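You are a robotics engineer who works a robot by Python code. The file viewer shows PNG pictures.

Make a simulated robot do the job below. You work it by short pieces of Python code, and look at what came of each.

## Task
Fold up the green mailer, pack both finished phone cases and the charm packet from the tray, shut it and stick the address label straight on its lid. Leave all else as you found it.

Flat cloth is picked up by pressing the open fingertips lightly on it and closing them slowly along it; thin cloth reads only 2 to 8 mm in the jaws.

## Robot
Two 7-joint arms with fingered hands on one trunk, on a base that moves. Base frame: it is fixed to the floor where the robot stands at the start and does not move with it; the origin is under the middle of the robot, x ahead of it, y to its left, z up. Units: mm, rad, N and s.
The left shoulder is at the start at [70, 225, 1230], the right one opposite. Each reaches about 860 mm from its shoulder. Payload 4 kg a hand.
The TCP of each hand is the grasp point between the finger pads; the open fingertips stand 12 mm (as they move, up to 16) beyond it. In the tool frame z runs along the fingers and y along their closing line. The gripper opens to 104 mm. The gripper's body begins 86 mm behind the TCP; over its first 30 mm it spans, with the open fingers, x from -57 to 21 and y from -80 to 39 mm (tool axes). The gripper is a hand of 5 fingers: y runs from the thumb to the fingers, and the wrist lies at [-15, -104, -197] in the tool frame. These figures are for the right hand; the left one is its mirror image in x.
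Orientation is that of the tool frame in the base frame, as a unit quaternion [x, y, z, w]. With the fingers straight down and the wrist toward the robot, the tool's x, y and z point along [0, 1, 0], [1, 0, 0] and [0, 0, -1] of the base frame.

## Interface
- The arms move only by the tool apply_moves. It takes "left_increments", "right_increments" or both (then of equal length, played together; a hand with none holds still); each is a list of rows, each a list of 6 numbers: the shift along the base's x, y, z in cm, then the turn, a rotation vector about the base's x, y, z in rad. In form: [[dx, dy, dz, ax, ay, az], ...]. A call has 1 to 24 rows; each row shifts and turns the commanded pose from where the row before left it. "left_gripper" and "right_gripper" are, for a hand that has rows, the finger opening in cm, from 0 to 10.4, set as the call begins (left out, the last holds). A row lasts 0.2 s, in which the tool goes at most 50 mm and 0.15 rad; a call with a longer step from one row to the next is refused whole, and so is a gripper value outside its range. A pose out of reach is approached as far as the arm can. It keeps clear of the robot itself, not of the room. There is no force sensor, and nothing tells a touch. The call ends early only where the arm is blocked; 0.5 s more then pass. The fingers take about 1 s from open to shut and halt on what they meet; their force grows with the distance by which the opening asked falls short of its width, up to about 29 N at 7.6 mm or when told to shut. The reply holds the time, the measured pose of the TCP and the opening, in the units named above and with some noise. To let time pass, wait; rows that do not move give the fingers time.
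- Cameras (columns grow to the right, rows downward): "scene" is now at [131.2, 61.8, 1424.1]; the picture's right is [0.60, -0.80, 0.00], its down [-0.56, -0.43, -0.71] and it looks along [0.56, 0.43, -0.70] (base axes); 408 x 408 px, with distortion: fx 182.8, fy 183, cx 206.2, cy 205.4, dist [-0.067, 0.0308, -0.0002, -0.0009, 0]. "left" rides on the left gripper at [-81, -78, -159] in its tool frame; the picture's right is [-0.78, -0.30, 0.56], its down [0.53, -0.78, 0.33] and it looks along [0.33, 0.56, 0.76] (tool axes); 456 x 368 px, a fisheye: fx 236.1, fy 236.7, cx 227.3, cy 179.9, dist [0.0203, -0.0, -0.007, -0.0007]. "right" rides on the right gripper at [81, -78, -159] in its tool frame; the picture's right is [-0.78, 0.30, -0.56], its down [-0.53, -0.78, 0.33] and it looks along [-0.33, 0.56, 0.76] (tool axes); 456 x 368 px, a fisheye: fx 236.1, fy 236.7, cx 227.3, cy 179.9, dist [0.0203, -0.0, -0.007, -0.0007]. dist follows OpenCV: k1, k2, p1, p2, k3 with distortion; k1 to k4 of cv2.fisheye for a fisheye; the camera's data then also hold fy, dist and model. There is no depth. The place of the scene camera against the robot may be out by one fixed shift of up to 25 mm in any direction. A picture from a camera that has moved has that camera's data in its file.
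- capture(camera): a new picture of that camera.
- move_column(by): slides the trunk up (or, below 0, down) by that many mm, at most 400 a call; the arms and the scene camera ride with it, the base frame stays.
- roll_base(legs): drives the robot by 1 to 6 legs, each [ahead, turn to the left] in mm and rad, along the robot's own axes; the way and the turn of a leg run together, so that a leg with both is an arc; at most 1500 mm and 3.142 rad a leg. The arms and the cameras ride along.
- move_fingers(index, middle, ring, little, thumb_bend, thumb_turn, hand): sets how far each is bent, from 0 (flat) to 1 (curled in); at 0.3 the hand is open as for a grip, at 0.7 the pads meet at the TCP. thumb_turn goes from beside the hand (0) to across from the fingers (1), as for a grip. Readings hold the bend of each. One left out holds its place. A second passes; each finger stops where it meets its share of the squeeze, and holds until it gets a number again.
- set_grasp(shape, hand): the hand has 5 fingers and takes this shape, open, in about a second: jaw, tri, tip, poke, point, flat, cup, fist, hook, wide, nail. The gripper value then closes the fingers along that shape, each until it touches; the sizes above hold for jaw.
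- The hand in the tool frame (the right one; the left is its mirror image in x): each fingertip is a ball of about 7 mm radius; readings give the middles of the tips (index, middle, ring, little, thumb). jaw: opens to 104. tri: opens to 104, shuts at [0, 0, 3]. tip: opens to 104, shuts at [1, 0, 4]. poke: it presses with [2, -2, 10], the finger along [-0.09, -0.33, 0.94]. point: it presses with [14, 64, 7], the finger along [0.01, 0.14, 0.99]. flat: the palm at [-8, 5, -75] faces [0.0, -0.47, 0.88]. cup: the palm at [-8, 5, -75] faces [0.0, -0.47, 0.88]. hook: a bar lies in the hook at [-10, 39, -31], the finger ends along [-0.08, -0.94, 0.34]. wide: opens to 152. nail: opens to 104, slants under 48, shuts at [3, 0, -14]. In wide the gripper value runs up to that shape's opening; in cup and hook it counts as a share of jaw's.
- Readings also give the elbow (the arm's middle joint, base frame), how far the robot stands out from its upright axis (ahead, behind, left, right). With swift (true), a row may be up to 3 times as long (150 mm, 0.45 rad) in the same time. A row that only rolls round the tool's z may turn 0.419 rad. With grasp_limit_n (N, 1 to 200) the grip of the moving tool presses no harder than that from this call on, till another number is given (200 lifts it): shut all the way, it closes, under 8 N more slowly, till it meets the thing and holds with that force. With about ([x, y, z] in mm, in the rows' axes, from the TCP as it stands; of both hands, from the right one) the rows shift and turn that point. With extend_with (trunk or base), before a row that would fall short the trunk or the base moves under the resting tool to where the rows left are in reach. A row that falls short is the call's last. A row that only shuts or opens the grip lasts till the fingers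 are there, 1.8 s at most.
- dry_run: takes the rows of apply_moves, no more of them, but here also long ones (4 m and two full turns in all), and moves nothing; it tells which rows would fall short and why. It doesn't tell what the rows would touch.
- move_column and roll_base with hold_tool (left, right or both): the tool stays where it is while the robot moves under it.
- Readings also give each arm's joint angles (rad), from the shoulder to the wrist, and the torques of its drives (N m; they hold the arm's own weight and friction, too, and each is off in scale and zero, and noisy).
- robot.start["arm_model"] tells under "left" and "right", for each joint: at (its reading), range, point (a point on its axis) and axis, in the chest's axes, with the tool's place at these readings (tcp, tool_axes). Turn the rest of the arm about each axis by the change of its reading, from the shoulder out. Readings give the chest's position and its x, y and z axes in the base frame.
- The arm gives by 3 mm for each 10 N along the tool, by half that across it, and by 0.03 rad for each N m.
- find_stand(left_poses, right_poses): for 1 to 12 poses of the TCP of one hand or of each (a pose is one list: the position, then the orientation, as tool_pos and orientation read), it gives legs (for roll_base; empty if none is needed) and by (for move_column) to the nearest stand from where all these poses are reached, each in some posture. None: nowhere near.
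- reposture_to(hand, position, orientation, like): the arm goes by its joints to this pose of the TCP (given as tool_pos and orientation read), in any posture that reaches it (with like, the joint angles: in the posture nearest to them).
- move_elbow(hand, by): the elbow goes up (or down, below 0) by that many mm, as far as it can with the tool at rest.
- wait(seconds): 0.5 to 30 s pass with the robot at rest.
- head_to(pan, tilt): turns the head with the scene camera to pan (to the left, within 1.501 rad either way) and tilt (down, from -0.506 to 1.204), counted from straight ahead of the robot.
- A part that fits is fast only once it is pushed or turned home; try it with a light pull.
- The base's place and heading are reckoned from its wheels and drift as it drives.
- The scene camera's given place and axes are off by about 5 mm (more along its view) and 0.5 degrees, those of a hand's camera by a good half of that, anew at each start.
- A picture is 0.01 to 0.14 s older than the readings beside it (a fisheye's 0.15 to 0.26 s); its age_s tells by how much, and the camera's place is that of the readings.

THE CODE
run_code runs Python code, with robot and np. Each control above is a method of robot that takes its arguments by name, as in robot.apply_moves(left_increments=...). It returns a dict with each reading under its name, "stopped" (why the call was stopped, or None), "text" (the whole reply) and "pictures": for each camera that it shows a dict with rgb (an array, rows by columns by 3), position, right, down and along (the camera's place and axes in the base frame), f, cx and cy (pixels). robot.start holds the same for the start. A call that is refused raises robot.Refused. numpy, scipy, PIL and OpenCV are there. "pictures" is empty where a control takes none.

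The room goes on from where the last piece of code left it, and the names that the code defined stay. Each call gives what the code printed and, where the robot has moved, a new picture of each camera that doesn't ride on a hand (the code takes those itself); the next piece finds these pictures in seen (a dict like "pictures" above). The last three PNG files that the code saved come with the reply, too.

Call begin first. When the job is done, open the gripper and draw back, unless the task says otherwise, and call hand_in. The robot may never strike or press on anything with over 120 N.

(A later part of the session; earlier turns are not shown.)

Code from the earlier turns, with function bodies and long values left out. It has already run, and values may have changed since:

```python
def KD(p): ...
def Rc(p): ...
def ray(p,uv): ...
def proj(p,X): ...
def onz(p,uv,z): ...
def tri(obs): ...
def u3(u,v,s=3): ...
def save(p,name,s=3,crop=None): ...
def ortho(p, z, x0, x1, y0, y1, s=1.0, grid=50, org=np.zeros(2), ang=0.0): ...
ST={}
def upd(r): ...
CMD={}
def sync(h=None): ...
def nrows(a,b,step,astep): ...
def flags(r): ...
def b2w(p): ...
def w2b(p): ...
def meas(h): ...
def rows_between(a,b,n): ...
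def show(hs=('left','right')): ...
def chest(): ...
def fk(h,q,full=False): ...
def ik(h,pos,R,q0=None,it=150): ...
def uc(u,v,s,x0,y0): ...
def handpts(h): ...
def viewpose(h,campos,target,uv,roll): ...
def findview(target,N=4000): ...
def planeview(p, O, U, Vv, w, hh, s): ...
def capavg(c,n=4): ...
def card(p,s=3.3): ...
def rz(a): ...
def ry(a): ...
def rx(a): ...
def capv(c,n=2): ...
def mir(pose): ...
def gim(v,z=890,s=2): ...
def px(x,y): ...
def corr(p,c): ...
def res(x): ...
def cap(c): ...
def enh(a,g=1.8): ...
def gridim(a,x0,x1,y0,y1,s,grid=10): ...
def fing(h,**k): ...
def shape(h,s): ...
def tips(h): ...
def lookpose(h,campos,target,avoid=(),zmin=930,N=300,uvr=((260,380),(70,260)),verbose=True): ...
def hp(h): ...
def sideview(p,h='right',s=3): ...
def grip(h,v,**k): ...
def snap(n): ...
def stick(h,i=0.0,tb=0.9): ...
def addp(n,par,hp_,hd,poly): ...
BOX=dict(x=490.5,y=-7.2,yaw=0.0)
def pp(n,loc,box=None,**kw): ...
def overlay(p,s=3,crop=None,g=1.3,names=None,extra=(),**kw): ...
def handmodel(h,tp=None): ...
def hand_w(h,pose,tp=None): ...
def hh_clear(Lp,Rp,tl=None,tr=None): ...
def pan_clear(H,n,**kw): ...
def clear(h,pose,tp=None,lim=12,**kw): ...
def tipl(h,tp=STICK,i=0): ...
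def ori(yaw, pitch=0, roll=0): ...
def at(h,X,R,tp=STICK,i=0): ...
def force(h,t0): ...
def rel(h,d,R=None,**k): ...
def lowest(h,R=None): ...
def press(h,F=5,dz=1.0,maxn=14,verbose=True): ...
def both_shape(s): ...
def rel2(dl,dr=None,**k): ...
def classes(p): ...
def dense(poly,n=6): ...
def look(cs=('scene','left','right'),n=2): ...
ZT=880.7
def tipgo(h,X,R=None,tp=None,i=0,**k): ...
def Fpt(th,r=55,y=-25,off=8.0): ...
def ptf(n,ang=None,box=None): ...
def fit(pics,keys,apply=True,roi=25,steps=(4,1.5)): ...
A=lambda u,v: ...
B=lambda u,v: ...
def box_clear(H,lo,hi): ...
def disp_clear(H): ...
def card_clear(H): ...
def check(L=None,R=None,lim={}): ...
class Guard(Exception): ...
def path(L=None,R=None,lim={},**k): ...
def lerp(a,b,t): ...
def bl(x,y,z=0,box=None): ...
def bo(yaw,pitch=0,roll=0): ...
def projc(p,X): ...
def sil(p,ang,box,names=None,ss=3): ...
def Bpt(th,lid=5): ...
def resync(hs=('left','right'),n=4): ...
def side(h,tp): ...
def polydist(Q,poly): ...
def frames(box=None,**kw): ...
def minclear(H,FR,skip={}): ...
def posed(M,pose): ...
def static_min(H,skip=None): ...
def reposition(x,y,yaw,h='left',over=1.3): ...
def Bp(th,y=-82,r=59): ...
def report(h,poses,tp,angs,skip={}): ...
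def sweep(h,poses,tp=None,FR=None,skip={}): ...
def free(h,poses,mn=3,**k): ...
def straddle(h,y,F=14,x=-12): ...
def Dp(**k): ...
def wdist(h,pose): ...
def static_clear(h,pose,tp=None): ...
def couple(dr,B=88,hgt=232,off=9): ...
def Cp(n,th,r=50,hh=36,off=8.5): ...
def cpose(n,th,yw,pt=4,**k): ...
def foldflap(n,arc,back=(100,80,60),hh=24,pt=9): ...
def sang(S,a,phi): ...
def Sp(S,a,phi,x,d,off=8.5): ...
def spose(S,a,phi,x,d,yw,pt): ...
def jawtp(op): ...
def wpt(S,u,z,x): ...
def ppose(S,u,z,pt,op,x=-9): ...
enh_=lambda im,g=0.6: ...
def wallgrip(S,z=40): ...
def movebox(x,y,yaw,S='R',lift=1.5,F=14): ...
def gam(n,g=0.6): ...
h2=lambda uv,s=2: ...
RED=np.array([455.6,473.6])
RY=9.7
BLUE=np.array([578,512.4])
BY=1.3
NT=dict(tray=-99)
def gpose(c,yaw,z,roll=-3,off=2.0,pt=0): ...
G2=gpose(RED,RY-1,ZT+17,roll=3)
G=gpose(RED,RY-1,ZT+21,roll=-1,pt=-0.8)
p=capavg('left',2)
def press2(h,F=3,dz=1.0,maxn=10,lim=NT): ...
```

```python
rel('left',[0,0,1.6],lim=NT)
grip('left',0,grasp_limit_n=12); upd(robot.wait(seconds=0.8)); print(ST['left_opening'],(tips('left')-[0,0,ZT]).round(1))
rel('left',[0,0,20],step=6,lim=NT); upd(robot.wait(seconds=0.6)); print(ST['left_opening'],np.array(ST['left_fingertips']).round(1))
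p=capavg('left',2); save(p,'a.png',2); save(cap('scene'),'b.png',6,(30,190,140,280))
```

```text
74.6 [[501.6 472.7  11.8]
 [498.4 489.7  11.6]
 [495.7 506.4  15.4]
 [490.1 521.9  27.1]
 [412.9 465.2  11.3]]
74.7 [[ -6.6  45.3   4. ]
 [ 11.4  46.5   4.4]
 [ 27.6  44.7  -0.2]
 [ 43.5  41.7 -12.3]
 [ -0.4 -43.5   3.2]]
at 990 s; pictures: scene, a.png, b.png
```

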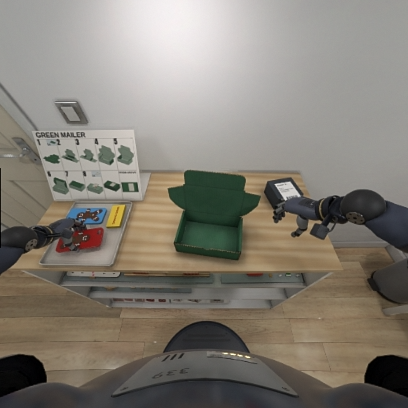

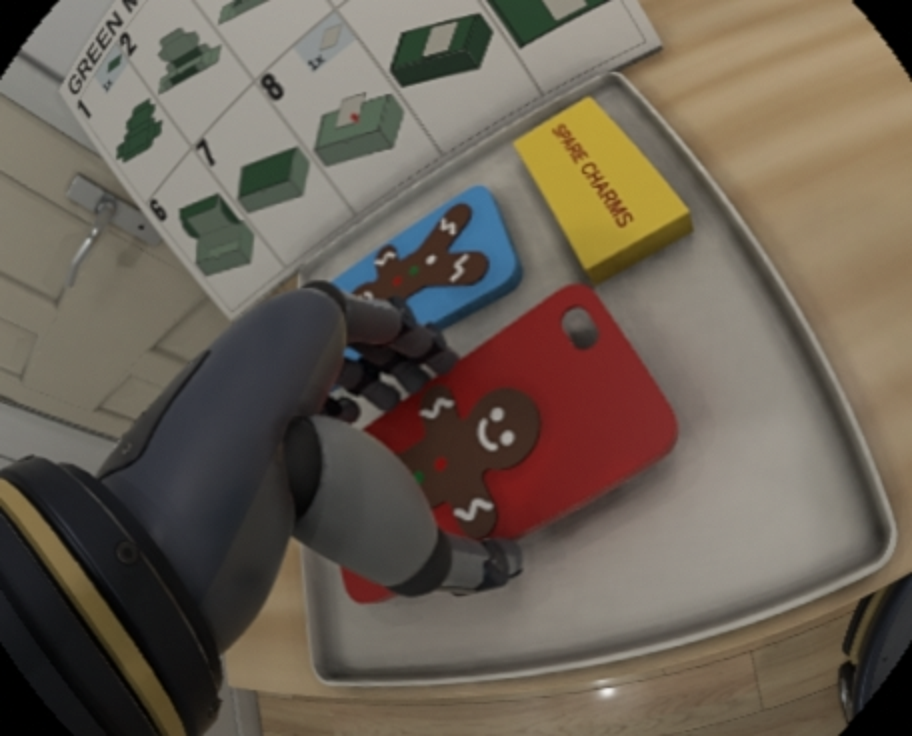

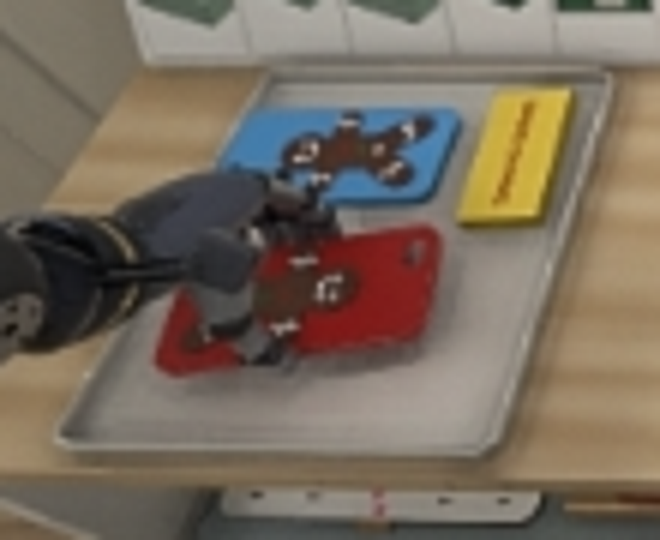

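```python
upd(robot.wait(seconds=2)); p=capavg('left',3); P,R=meas('left'); print(ST['left_opening'])
hd=np.arctan2(*R.apply([0,1,0])[[1,0]])
ortho(p,ZT+32.5,-70,70,-110,110,4,grid=20,org=P[:2],ang=hd).save('a.png')
rel('left',[0,0,70],step=15,lim=NT)
def bpose(x,y,z,dyaw=0,roll=-1,pt=-0.8): return (bl(x,y,z),bo(dyaw,pt,roll))
free('left',[bpose(-25,300,102,8),bpose(-20,120,102,2),bpose(-6,0,102)],step=22,astep=0.06)
ps=look(); fit(ps,['x','y','yaw'])
overlay(ps[0],4,(120,150,300,300)).save('b.png'); overlay(ps[1],2).save('c.png'); show(['left'])
```

```text
74.4
fit 19946 -> 19573 {'x': 476.3, 'y': -16.7, 'yaw': -0.147}
left pos [471.2 -14.4 985.8] err [-0.3 -0.7  0.5] rerr [ 0.001  0.003 -0.   ] open 74.4 q [0.452, 0.175, -0.89, 1.953, 0.019, -1.611, 0.792] elb [ 224.  263. 1052.]
at 999 s; pictures: scene, a.png, b.png, c.png
```

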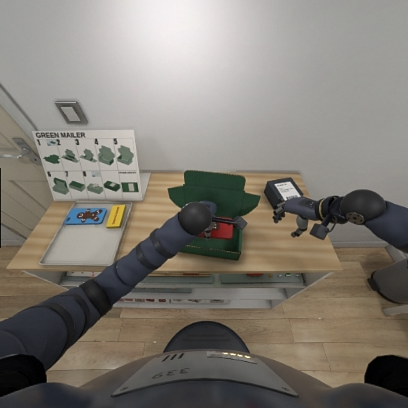

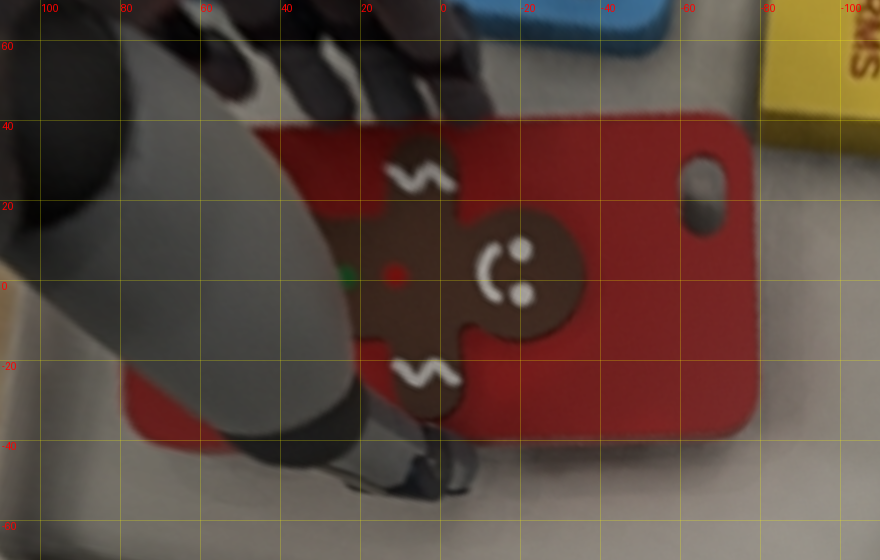

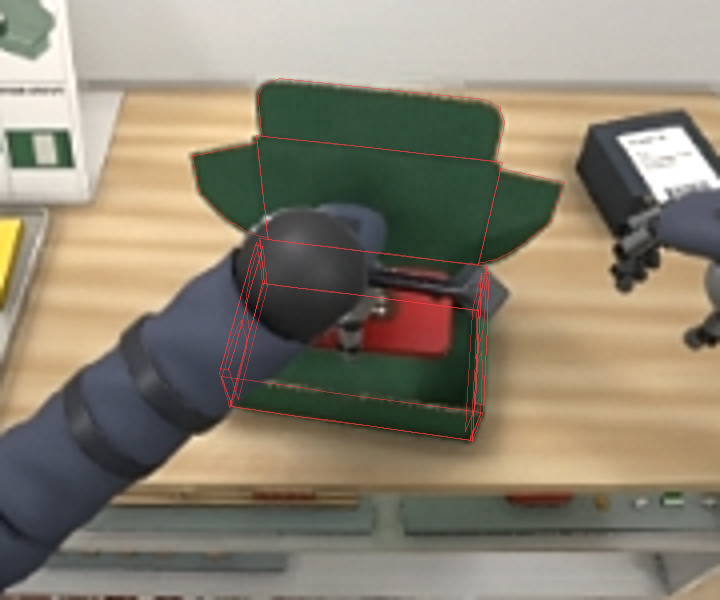

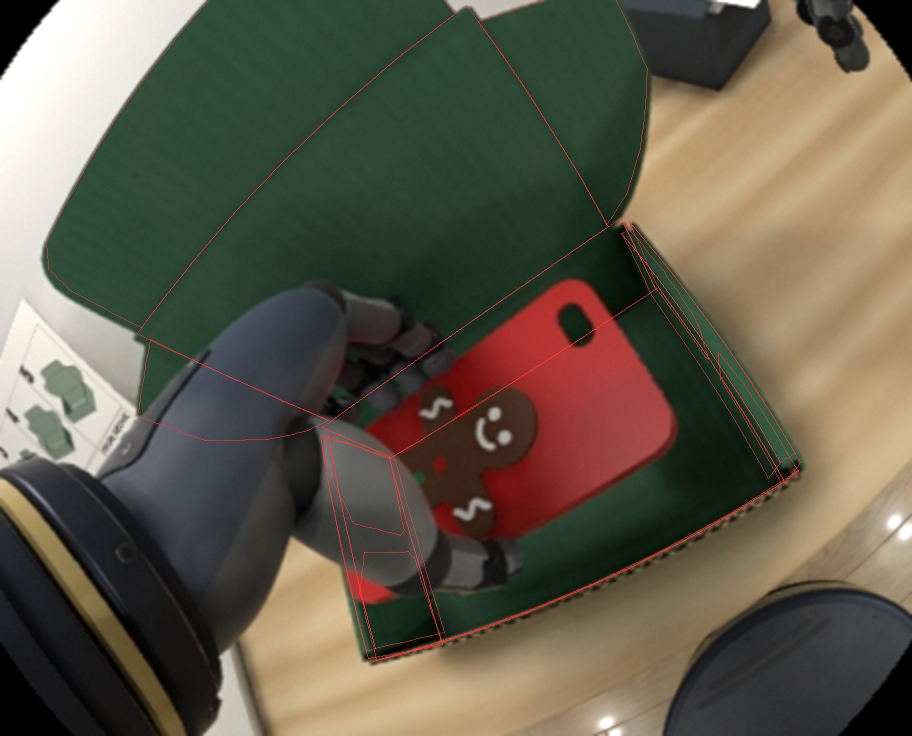

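```python
BOX.update(x=477.2,y=-15.2,yaw=-0.15)
w=[bpose(-3,0,95,-1.5),bpose(-3,0,15,-1.5)]
print(sweep('left',w))
path(L=w,step=10)
t0=press2('left',2.5,1.0,7)
p1=capavg('left',2)
grip('left',8.7,grasp_limit_n=200); upd(robot.wait(seconds=0.6)); print(ST['left_opening'])
rel('left',[0,0,20],step=7); path(L=[bpose(-5,0,100,-1.5)],step=15)
ps=look()
save(p1,'a.png',2); overlay(ps[1],2).save('b.png'); overlay(ps[2],2).save('c.png')
```

```text
(np.float64(4.1), 'base', 24, 1, 10, 10)
16.6 [13.6 12.7 16.7 28.8 13.1] [-1.3  0.9  1.6]
15.6 [12.1 11.2 15.2 27.3 11.5] [ 0.1  0.2 -0.4]
14.6 [11.7 10.8 14.8 26.9 11.1] [-1.3  1.   2. ]
13.6 [ 9.8  8.9 12.9 25.   9.2] [-0.3  0.6  1.7]
12.6 [ 9.8  8.9 12.9 25.   9.2] [-0.   0.9  1.5]
11.6 [10.3  9.7 12.7 24.8  9. ] [-1.5  2.1  5.7]
88.0
at 1009 s; pictures: scene, a.png, b.png, c.png
```

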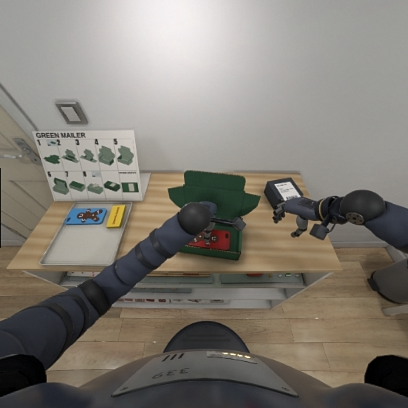

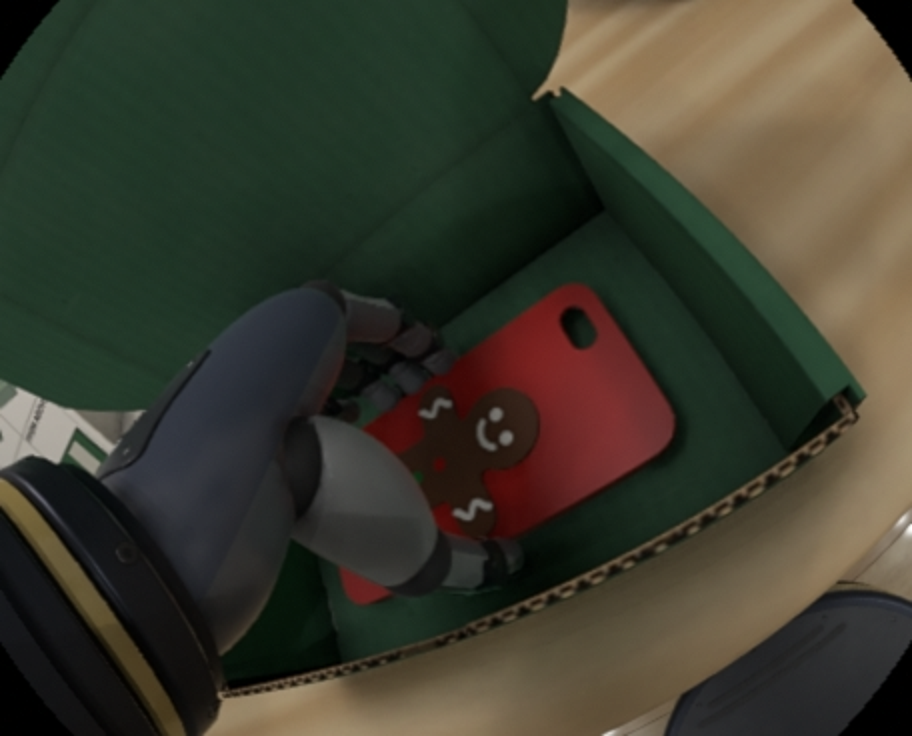

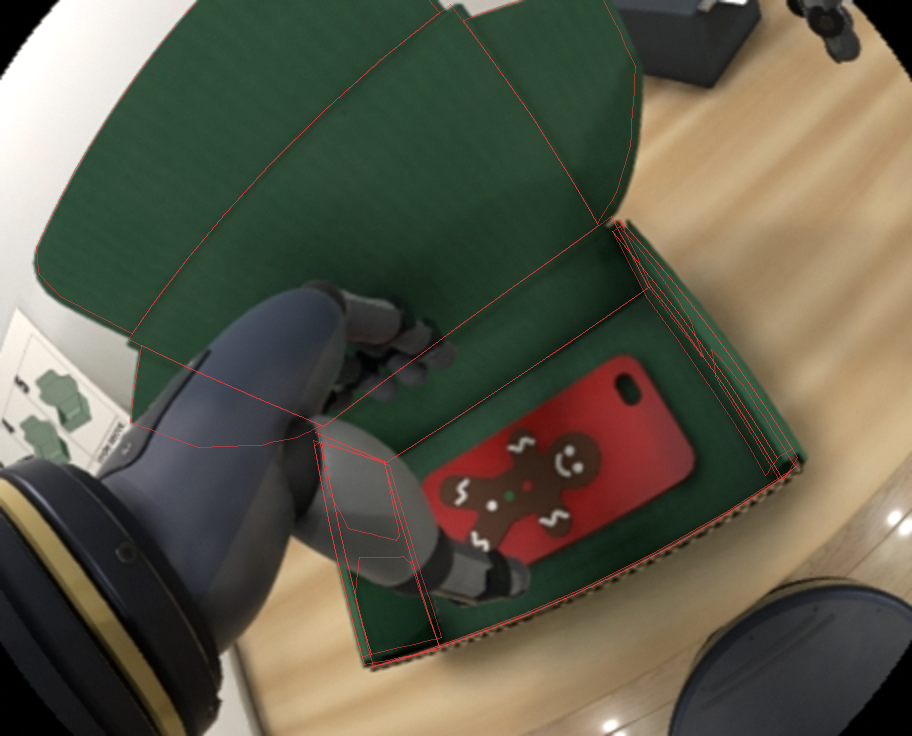

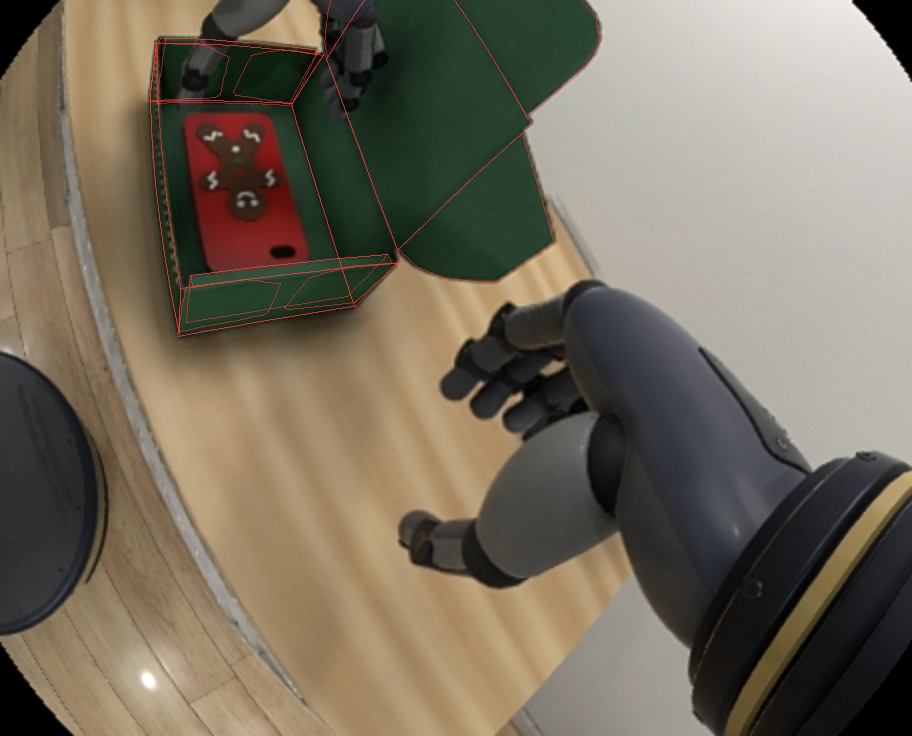

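```python
free('left',[bpose(-25,120,104,2),bpose(-25,300,104,8),gpose(BLUE,BY+0.5,ZT+70,roll=-1,pt=-0.8)],step=30,lg=9.2)
path(L=[gpose(BLUE,BY+0.5,ZT+24,roll=-1,pt=-0.8)],step=15,lim=NT); upd(robot.wait(seconds=0.5))
p=capavg('left',2); save(p,'a.png',2); save(cap('scene'),'b.png',6,(30,170,140,270))
print((tips('left')-[0,0,ZT]).round(1),ST['left_opening'])
```

```text
[[631.5 507.1  22.8]
 [629.2 522.9  23.8]
 [630.5 538.9  25.4]
 [626.2 554.6  39.5]
 [523.3 509.5  22.5]] 90.7
at 1016 s; pictures: scene, a.png, b.png
```

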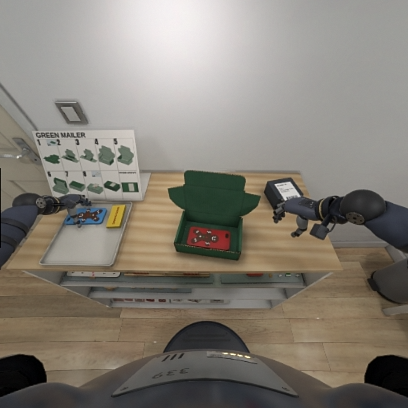

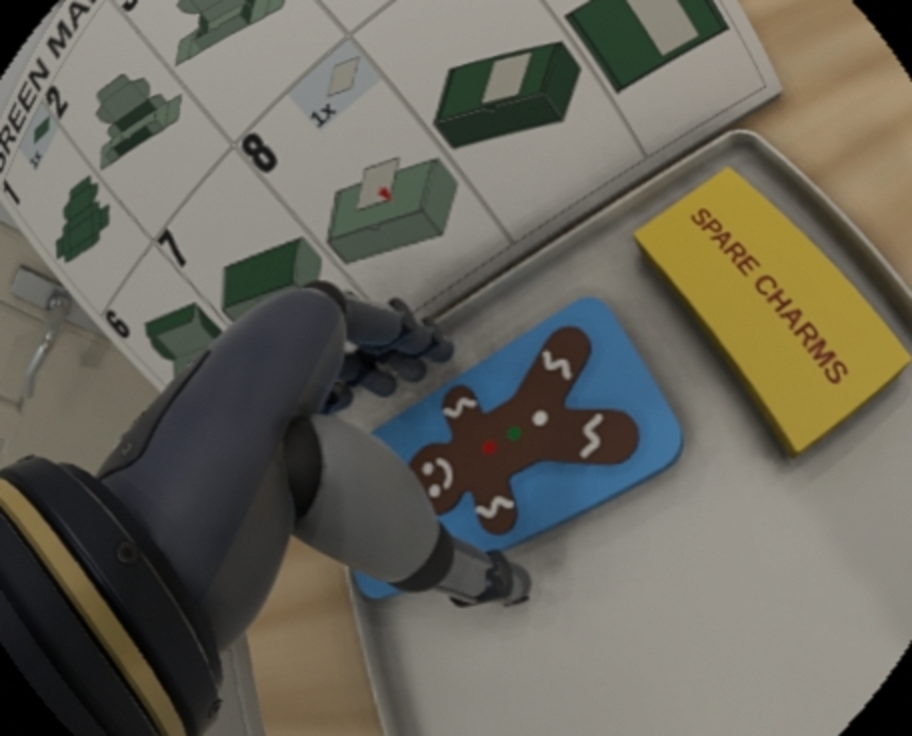

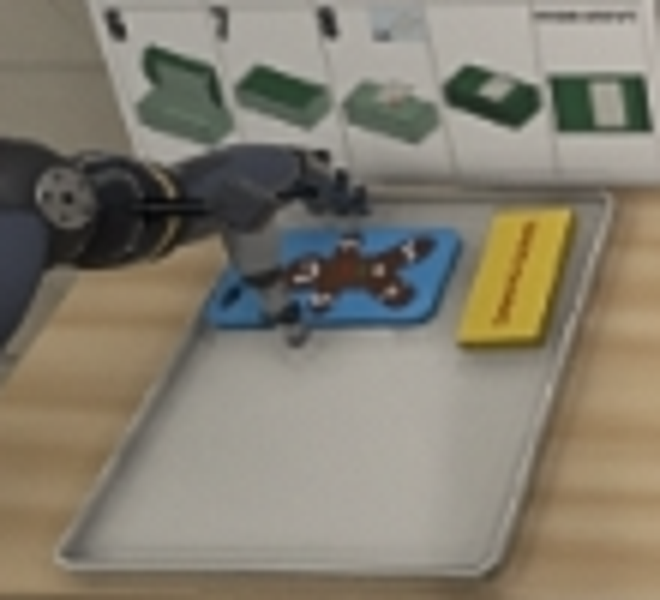

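```python
rel('left',[0,0,-7],lim=NT)
t0=press2('left',3.2,1.0,8)
rel('left',[0,0,1.4],lim=NT)
grip('left',0,grasp_limit_n=12); upd(robot.wait(seconds=0.8)); print(ST['left_opening'],(tips('left')-[0,0,ZT]).round(1))
rel('left',[0,0,20],step=6,lim=NT); upd(robot.wait(seconds=1.5)); print(ST['left_opening'],np.array(ST['left_fingertips']).round(1))
p=capavg('left',3); save(p,'a.png',2); P,R=meas('left'); hd=np.arctan2(*R.apply([0,1,0])[[1,0]]); print(P[2]-ZT)
ortho(p,ZT+32.5,-70,70,-110,110,4,grid=20,org=P[:2],ang=hd).save('b.png')
```

```text
16.0 [13.7 14.7 16.3 30.4 13.4] [-1.5  0.3  1.3]
15.0 [11.5 12.5 14.1 28.2 11.2] [-0.7  0.1  1.7]
14.0 [10.8 11.8 13.4 27.5 10.5] [-0.6  0.1  1.1]
13.0 [12.1 13.1 14.7 28.7 11.1] [-0.4 -0.2  2. ]
12.0 [12.2 11.6 14.8 28.9 11.3] [ 0.7 -0.   2.9]
11.0 [12.1 11.5 14.7 28.8 10.8] [-0.8 -0.   5.3]
73.5 [[620.2 506.5  12.1]
 [620.1 523.2  11. ]
 [620.1 540.4  14.6]
 [615.5 555.3  26.4]
 [530.4 509.7  11.8]]
73.7 [[ -5.9  44.2   3.4]
 [ 11.   44.    3.9]
 [ 28.   43.6   0.2]
 [ 42.9  40.3 -12.3]
 [  1.  -46.1   3.6]]
31.500000000000227
at 1024 s; pictures: scene, a.png, b.png
```

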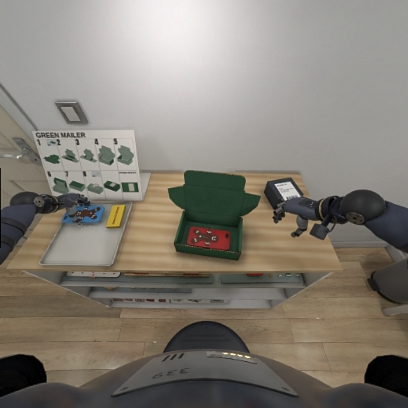

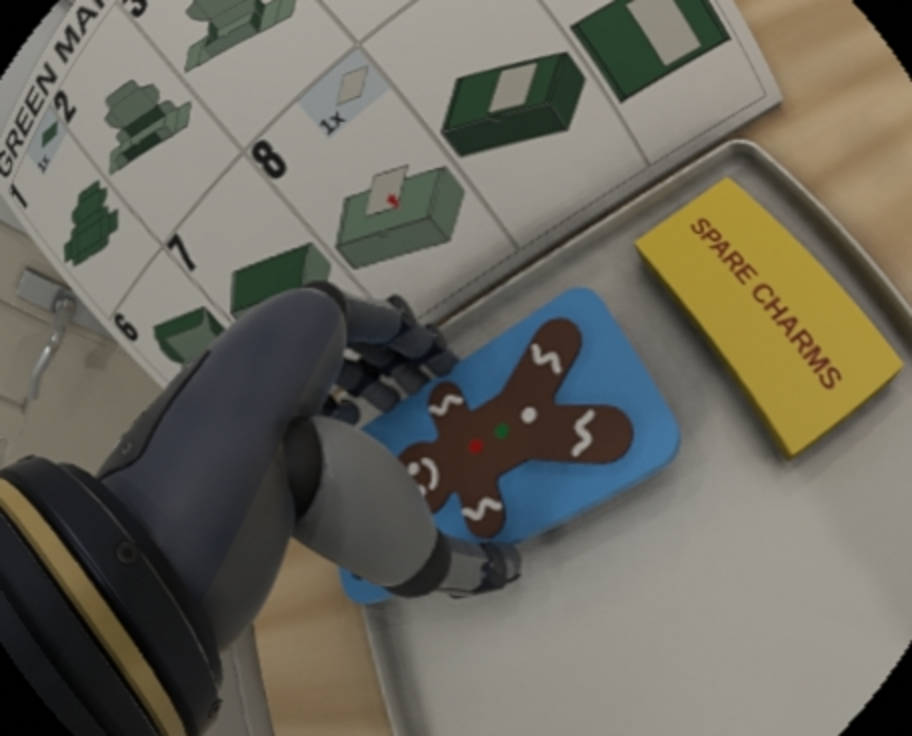

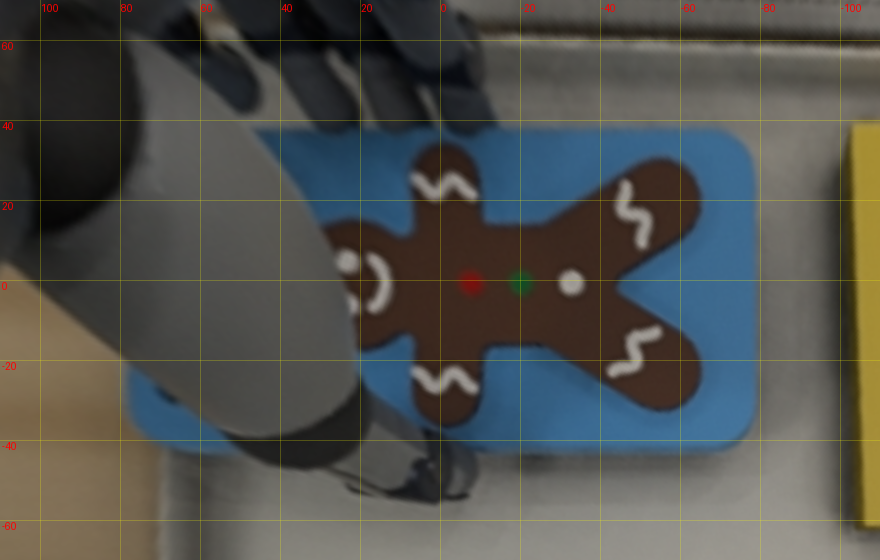

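```python
rel('left',[-25,0,72],step=15,lim=NT)
free('left',[bpose(-20,300,104,8),bpose(-18,120,104,2),bpose(-2,0,102)],step=22,astep=0.06)
w=[bpose(0,0,90,0),bpose(0,0,27,0)]
print(sweep('left',w))
path(L=w,step=10)
t0=press2('left',2.8,1.0,10)
p1=capavg('left',2)
grip('left',8.7,grasp_limit_n=200); upd(robot.wait(seconds=0.6)); print(ST['left_opening'])
rel('left',[0,0,20],step=7); path(L=[bpose(-5,0,100,-1.5)],step=15)
ps=look()
save(p1,'a.png',2); overlay(ps[1],2).save('b.png'); overlay(ps[2],2).save('c.png')
```

```text
(np.float64(16.2), 'base', 9, 1, 8, 8)
28.6 [24.8 25.6 28.3 40.1 27. ] [-0.9  0.8  1. ]
27.6 [24.8 25.6 28.3 40.1 27. ] [-0.3  0.4  0.4]
26.6 [22.3 23.1 25.8 37.6 24.5] [-0.5  0.7  0.6]
25.6 [22.1 22.9 25.6 37.4 24.3] [0.4 0.3 0.4]
24.6 [22.5 23.3 26.  37.9 24. ] [-0.1  0.2  2.8]
86.5
at 1042 s; pictures: scene, a.png, b.png, c.png
```

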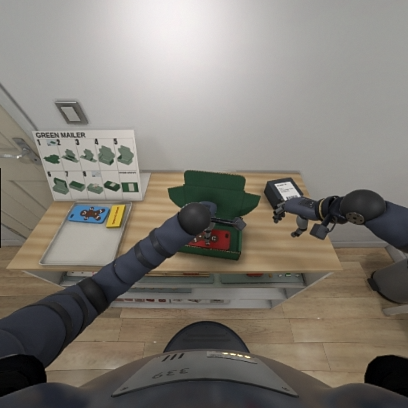

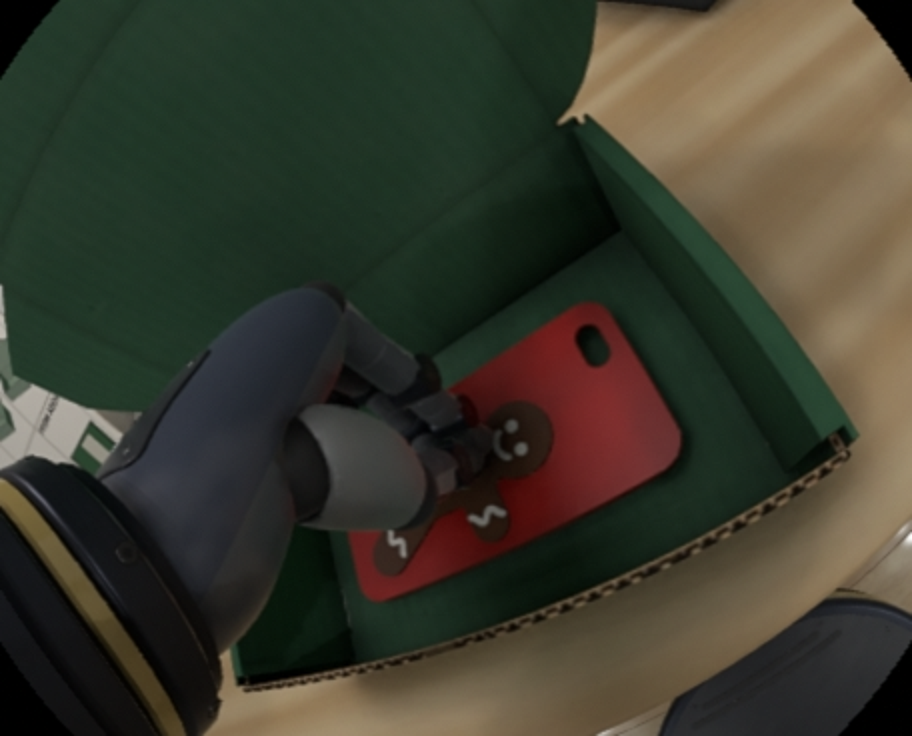

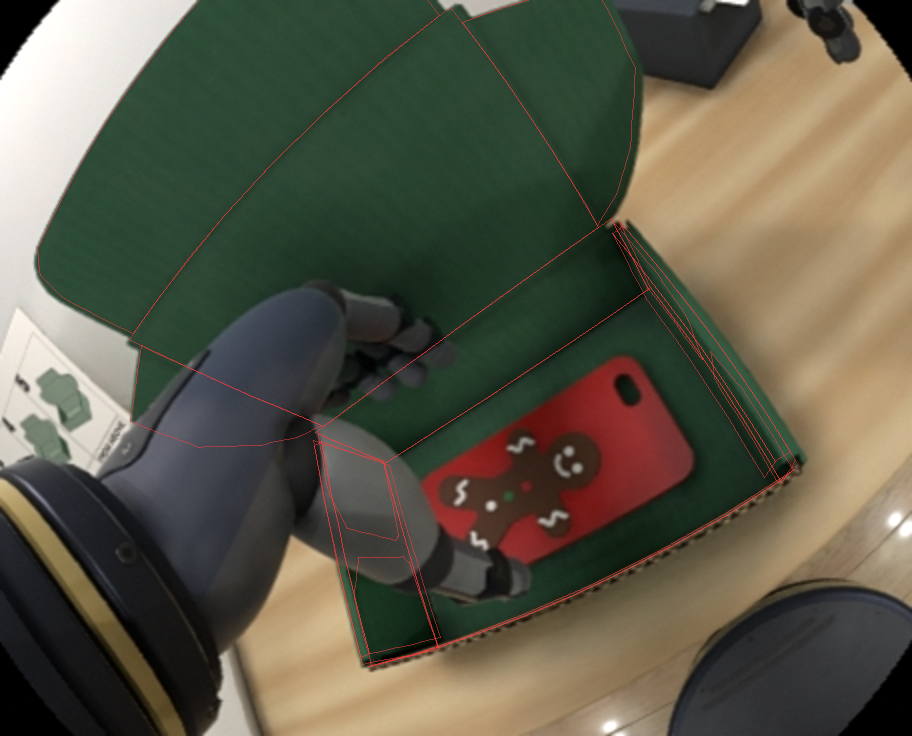

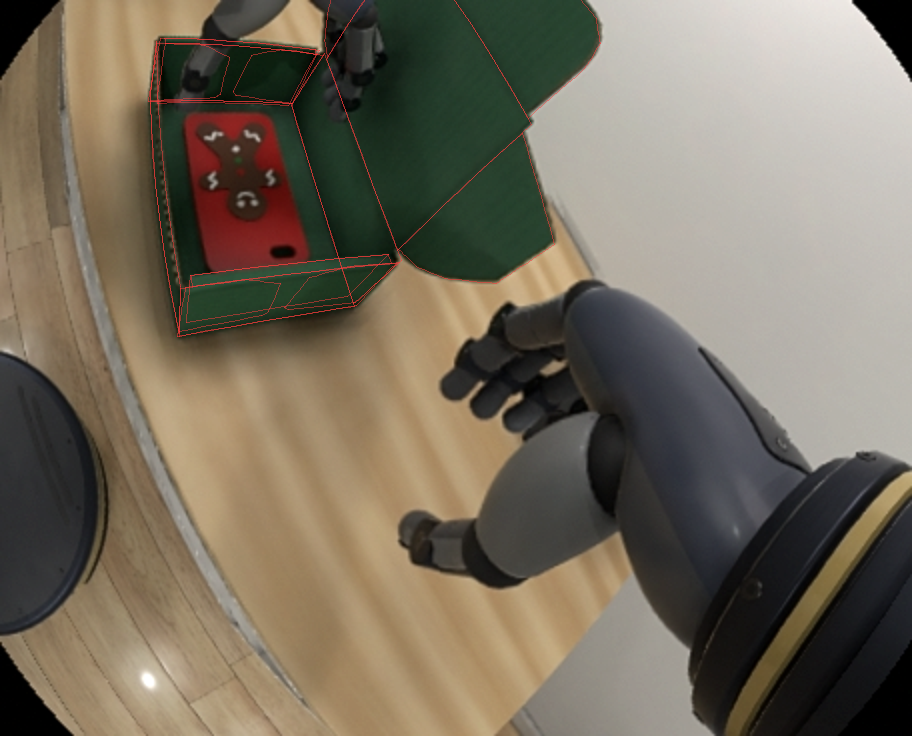

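```python
free('left',[bpose(-25,120,108,2),bpose(-25,300,120,0),(np.array([480,420,1060.]),ori(-40,0)),(np.array([540,560,1040.]),ori(-55,5))],step=30,lg=4.0)
upd(robot.wait(seconds=0.5)); V3=capavg('left',3); save(V3,'a.png',2)
path(L=[(np.array([430,590,1000.]),ori(-10,-5))],step=30)
upd(robot.wait(seconds=0.5)); V4=capavg('left',3); save(V4,'b.png',5,(215,40,420,255))
ortho(V3,ZT+13,350,700,300,640,2.5).save('c.png')
```

```text
at 1050 s; pictures: scene, a.png, b.png, c.png
```

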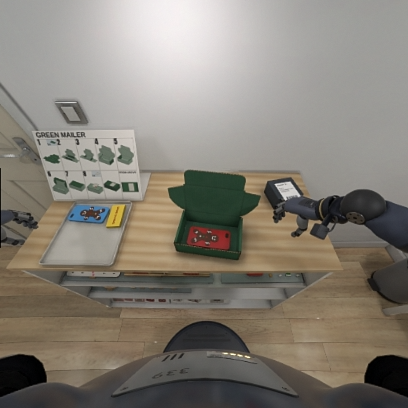

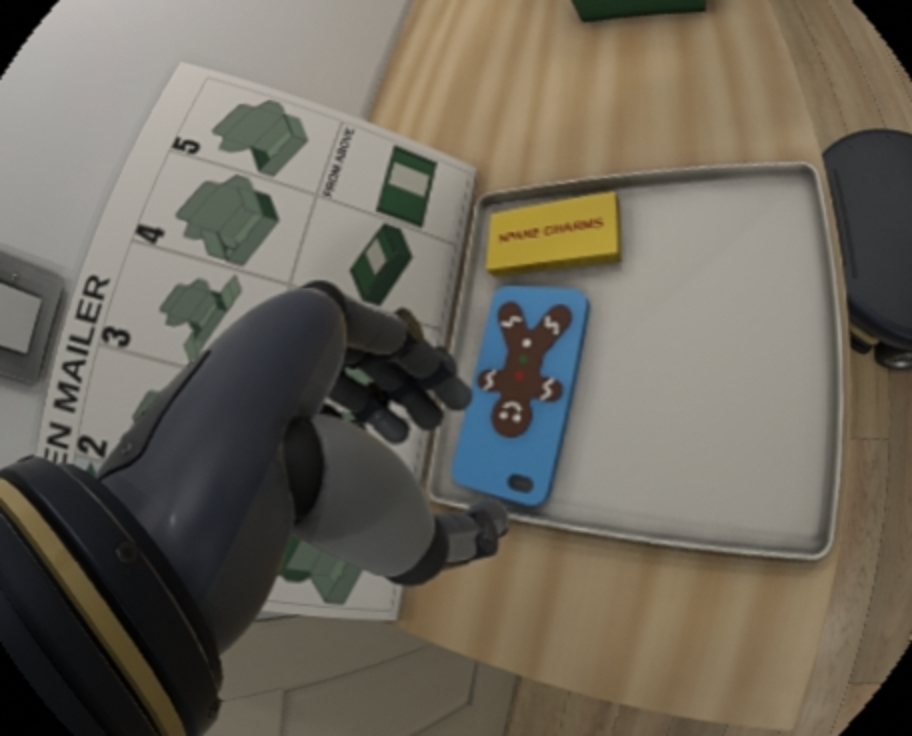

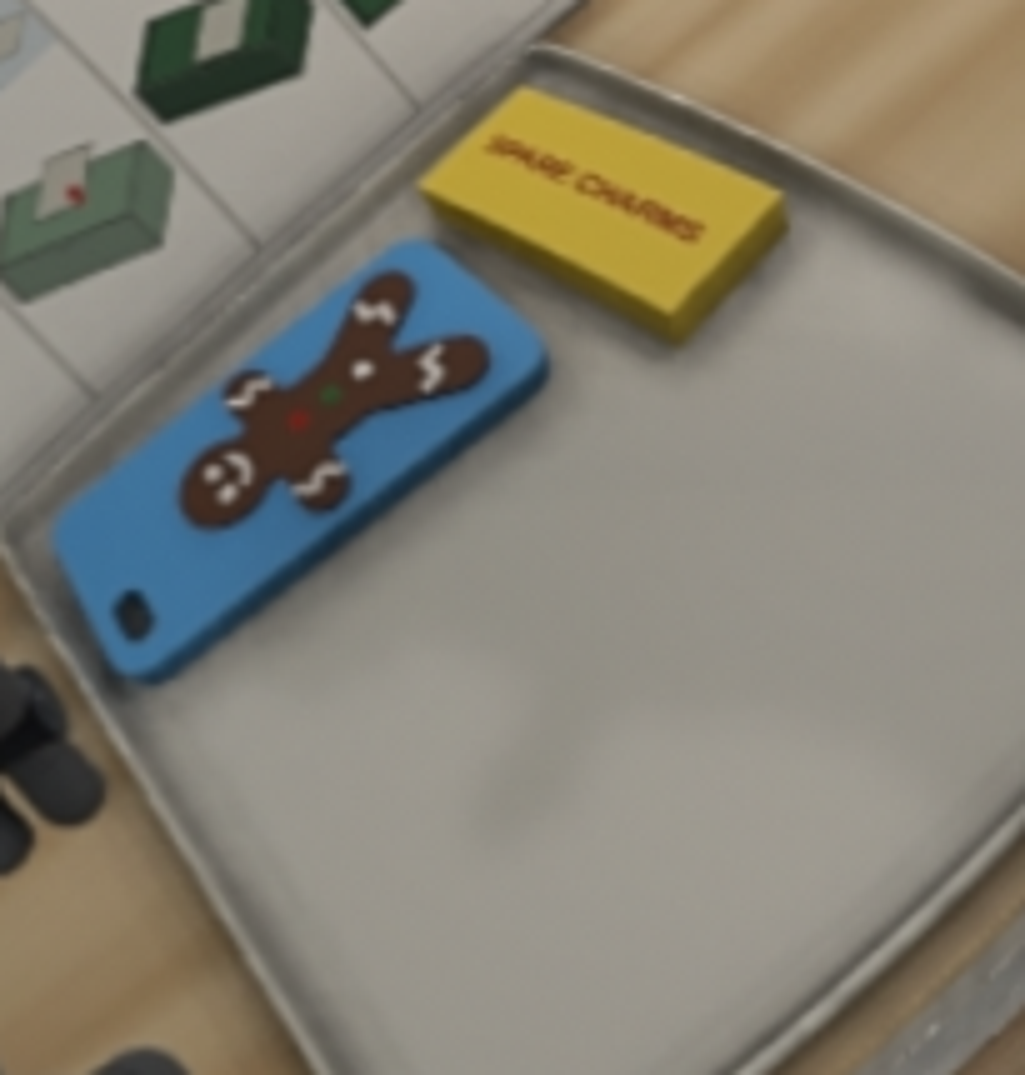

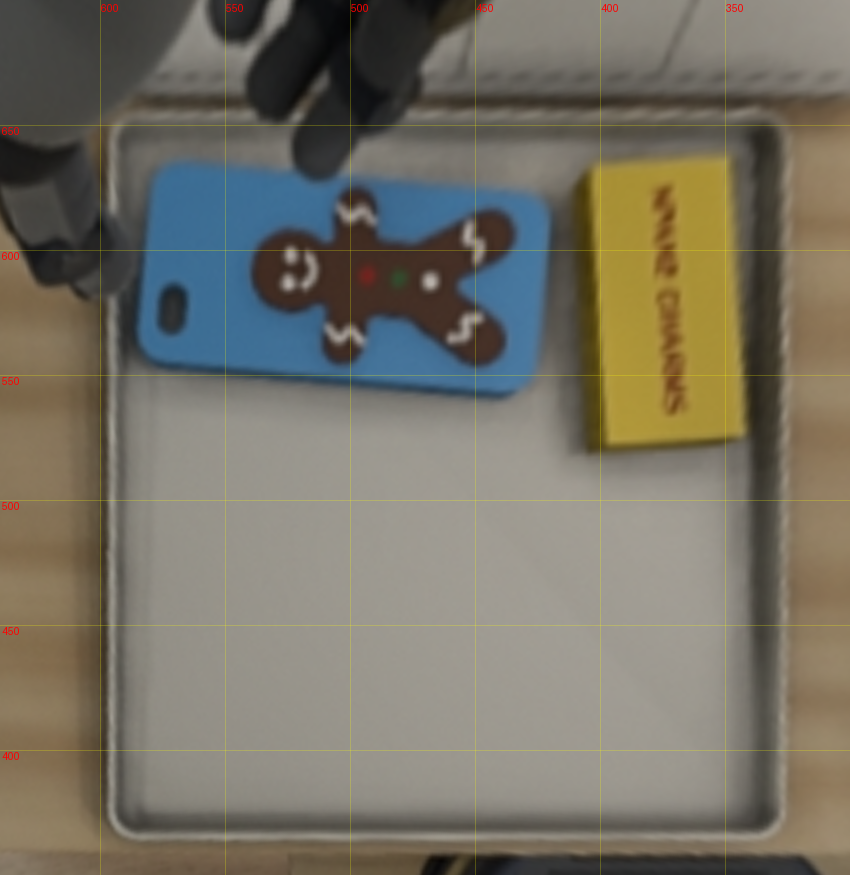

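```python
BLUE=np.array([588.8,502.4]); BY=-5.1
fwd=lambda yaw: np.array([np.cos(np.radians(yaw)),np.sin(np.radians(yaw))])
shape('left','tri'); robot.wait(seconds=0.6)
path(L=[gpose(BLUE-4*fwd(BY),BY,ZT+70,roll=-1,pt=-0.8)],step=30,lg=9.2); upd(robot.wait(seconds=0.8))
print(np.array(ST['left_fingertips']).round(1),ST['left_opening'])
path(L=[gpose(BLUE-4*fwd(BY),BY,ZT+24,roll=-1,pt=-0.8)],step=15,lim=NT); upd(robot.wait(seconds=0.5))
p=capavg('left',2); save(p,'a.png',2)
print((tips('left')-[0,0,ZT]).round(1),ST['left_opening'])
P,R=meas('left'); hd=np.arctan2(*R.apply([0,1,0])[[1,0]])
ortho(p,ZT+13.5,-70,80,-110,110,4,grid=20,org=P[:2],ang=hd).save('b.png')
```

```text
[[ -9.4  52.9   3.8]
 [  9.1  52.7   3.5]
 [ 24.8  -7.1 -55.3]
 [ 36.   -7.8 -62.2]
 [ -0.3 -54.8   2.9]] 90.8
[[636.1 488.3  20.9]
 [637.6 506.7  20.8]
 [578.9 529.2  78.6]
 [579.2 540.6  85.2]
 [529.7 507.3  20.4]] 90.8
at 1056 s; pictures: scene, a.png, b.png
```

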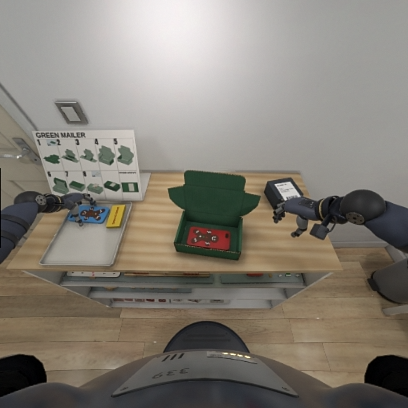

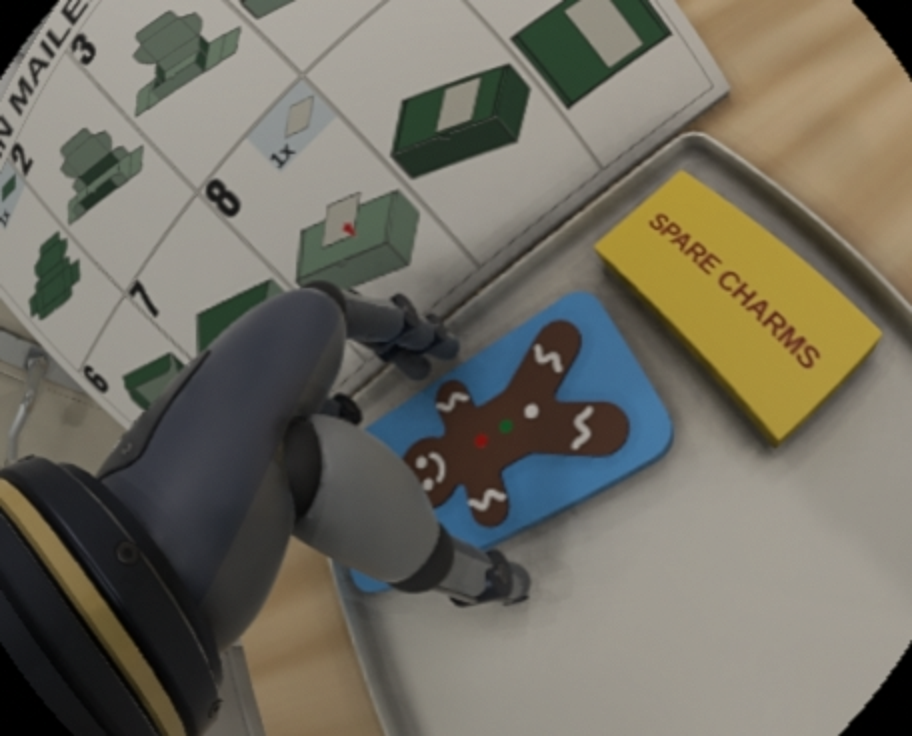

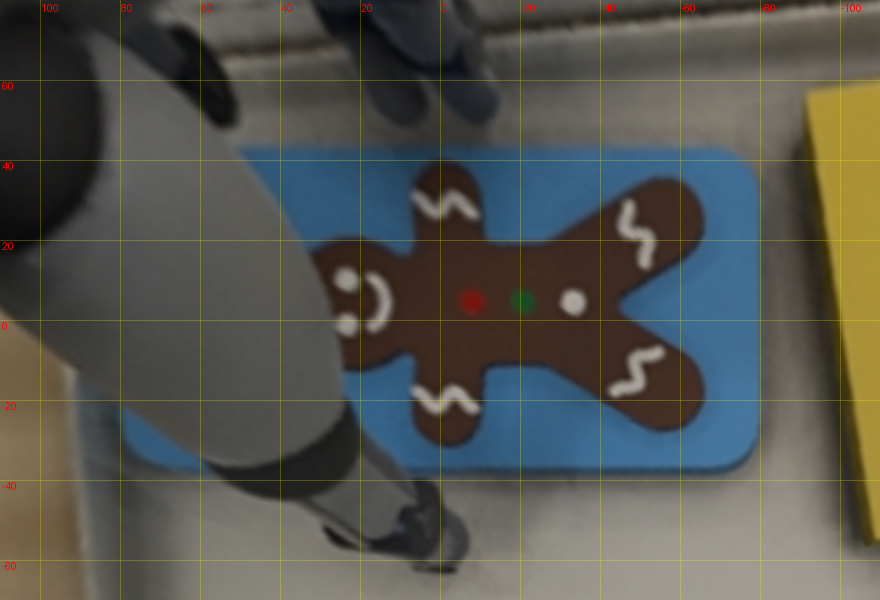

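```python
f=np.r_[fwd(BY),0]
rel('left',[0,-1.5,-8],step=4,lim=NT); print((tips('left')-[0,0,ZT]).round(1)[[0,1,4]])
rel('left',-8*f+[0,0,-1],step=3,lim=NT); rel('left',-60*f,step=8,lim=NT)
rel('left',6*f,step=6,lim=NT)
t0=press2('left',3.5,1.0,6)
grip('left',0,grasp_limit_n=7); upd(robot.wait(seconds=1.5)); print(ST['left_opening'],(tips('left')-[0,0,ZT]).round(1)[[0,1,4]])
rel('left',[0,0,9],step=3,lim=NT)
for i in range(6):
    upd(robot.wait(seconds=1.0)); print(ST['left_opening'],np.array(ST['left_fingertips'])[[0,1,4]].round(1).tolist(),round(meas('left')[0][2]-ZT,1))
p=capavg('left',3); save(p,'a.png',2); P,R=meas('left'); hd=np.arctan2(*R.apply([0,1,0])[[1,0]])
ortho(p,P[2],-70,80,-110,110,4,grid=20,org=P[:2],ang=hd).save('b.png')
```

```text
[[634.9 487.3  13.6]
 [636.4 505.7  13.5]
 [528.5 506.3  13.1]]
14.0 [11.5 11.4 69.2 75.8 11. ] [-0.7  0.5  1.1]
13.0 [11.5 11.4 68.9 75.6 10.6] [-1.1  0.2  2.9]
12.0 [11.3 11.2 68.7 75.3 10.2] [-0.9  0.4  4.4]
74.6 [[563.7 493.7  11.5]
 [566.7 511.3  11.5]
 [475.4 511.   12.3]]
74.6 [[-8.6, 42.7, 4.5], [9.2, 44.1, 4.1], [0.2, -47.2, 2.3]] 21.0
74.6 [[-8.6, 42.7, 4.5], [9.2, 44.1, 4.1], [0.2, -47.2, 2.3]] 21.0
74.5 [[-10.0, 43.4, 3.3], [9.2, 44.1, 4.1], [0.2, -47.2, 2.3]] 21.0
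75.6 [[-9.0, 42.9, 4.7], [9.2, 44.1, 4.1], [0.2, -47.2, 2.3]] 21.0
75.6 [[-9.0, 42.9, 4.7], [9.2, 44.1, 4.1], [0.2, -47.2, 2.3]] 21.0
74.2 [[-9.0, 42.9, 4.7], [9.2, 44.1, 4.1], [-0.5, -46.6, 3.0]] 21.0
at 1072 s; pictures: scene, a.png, b.png
```

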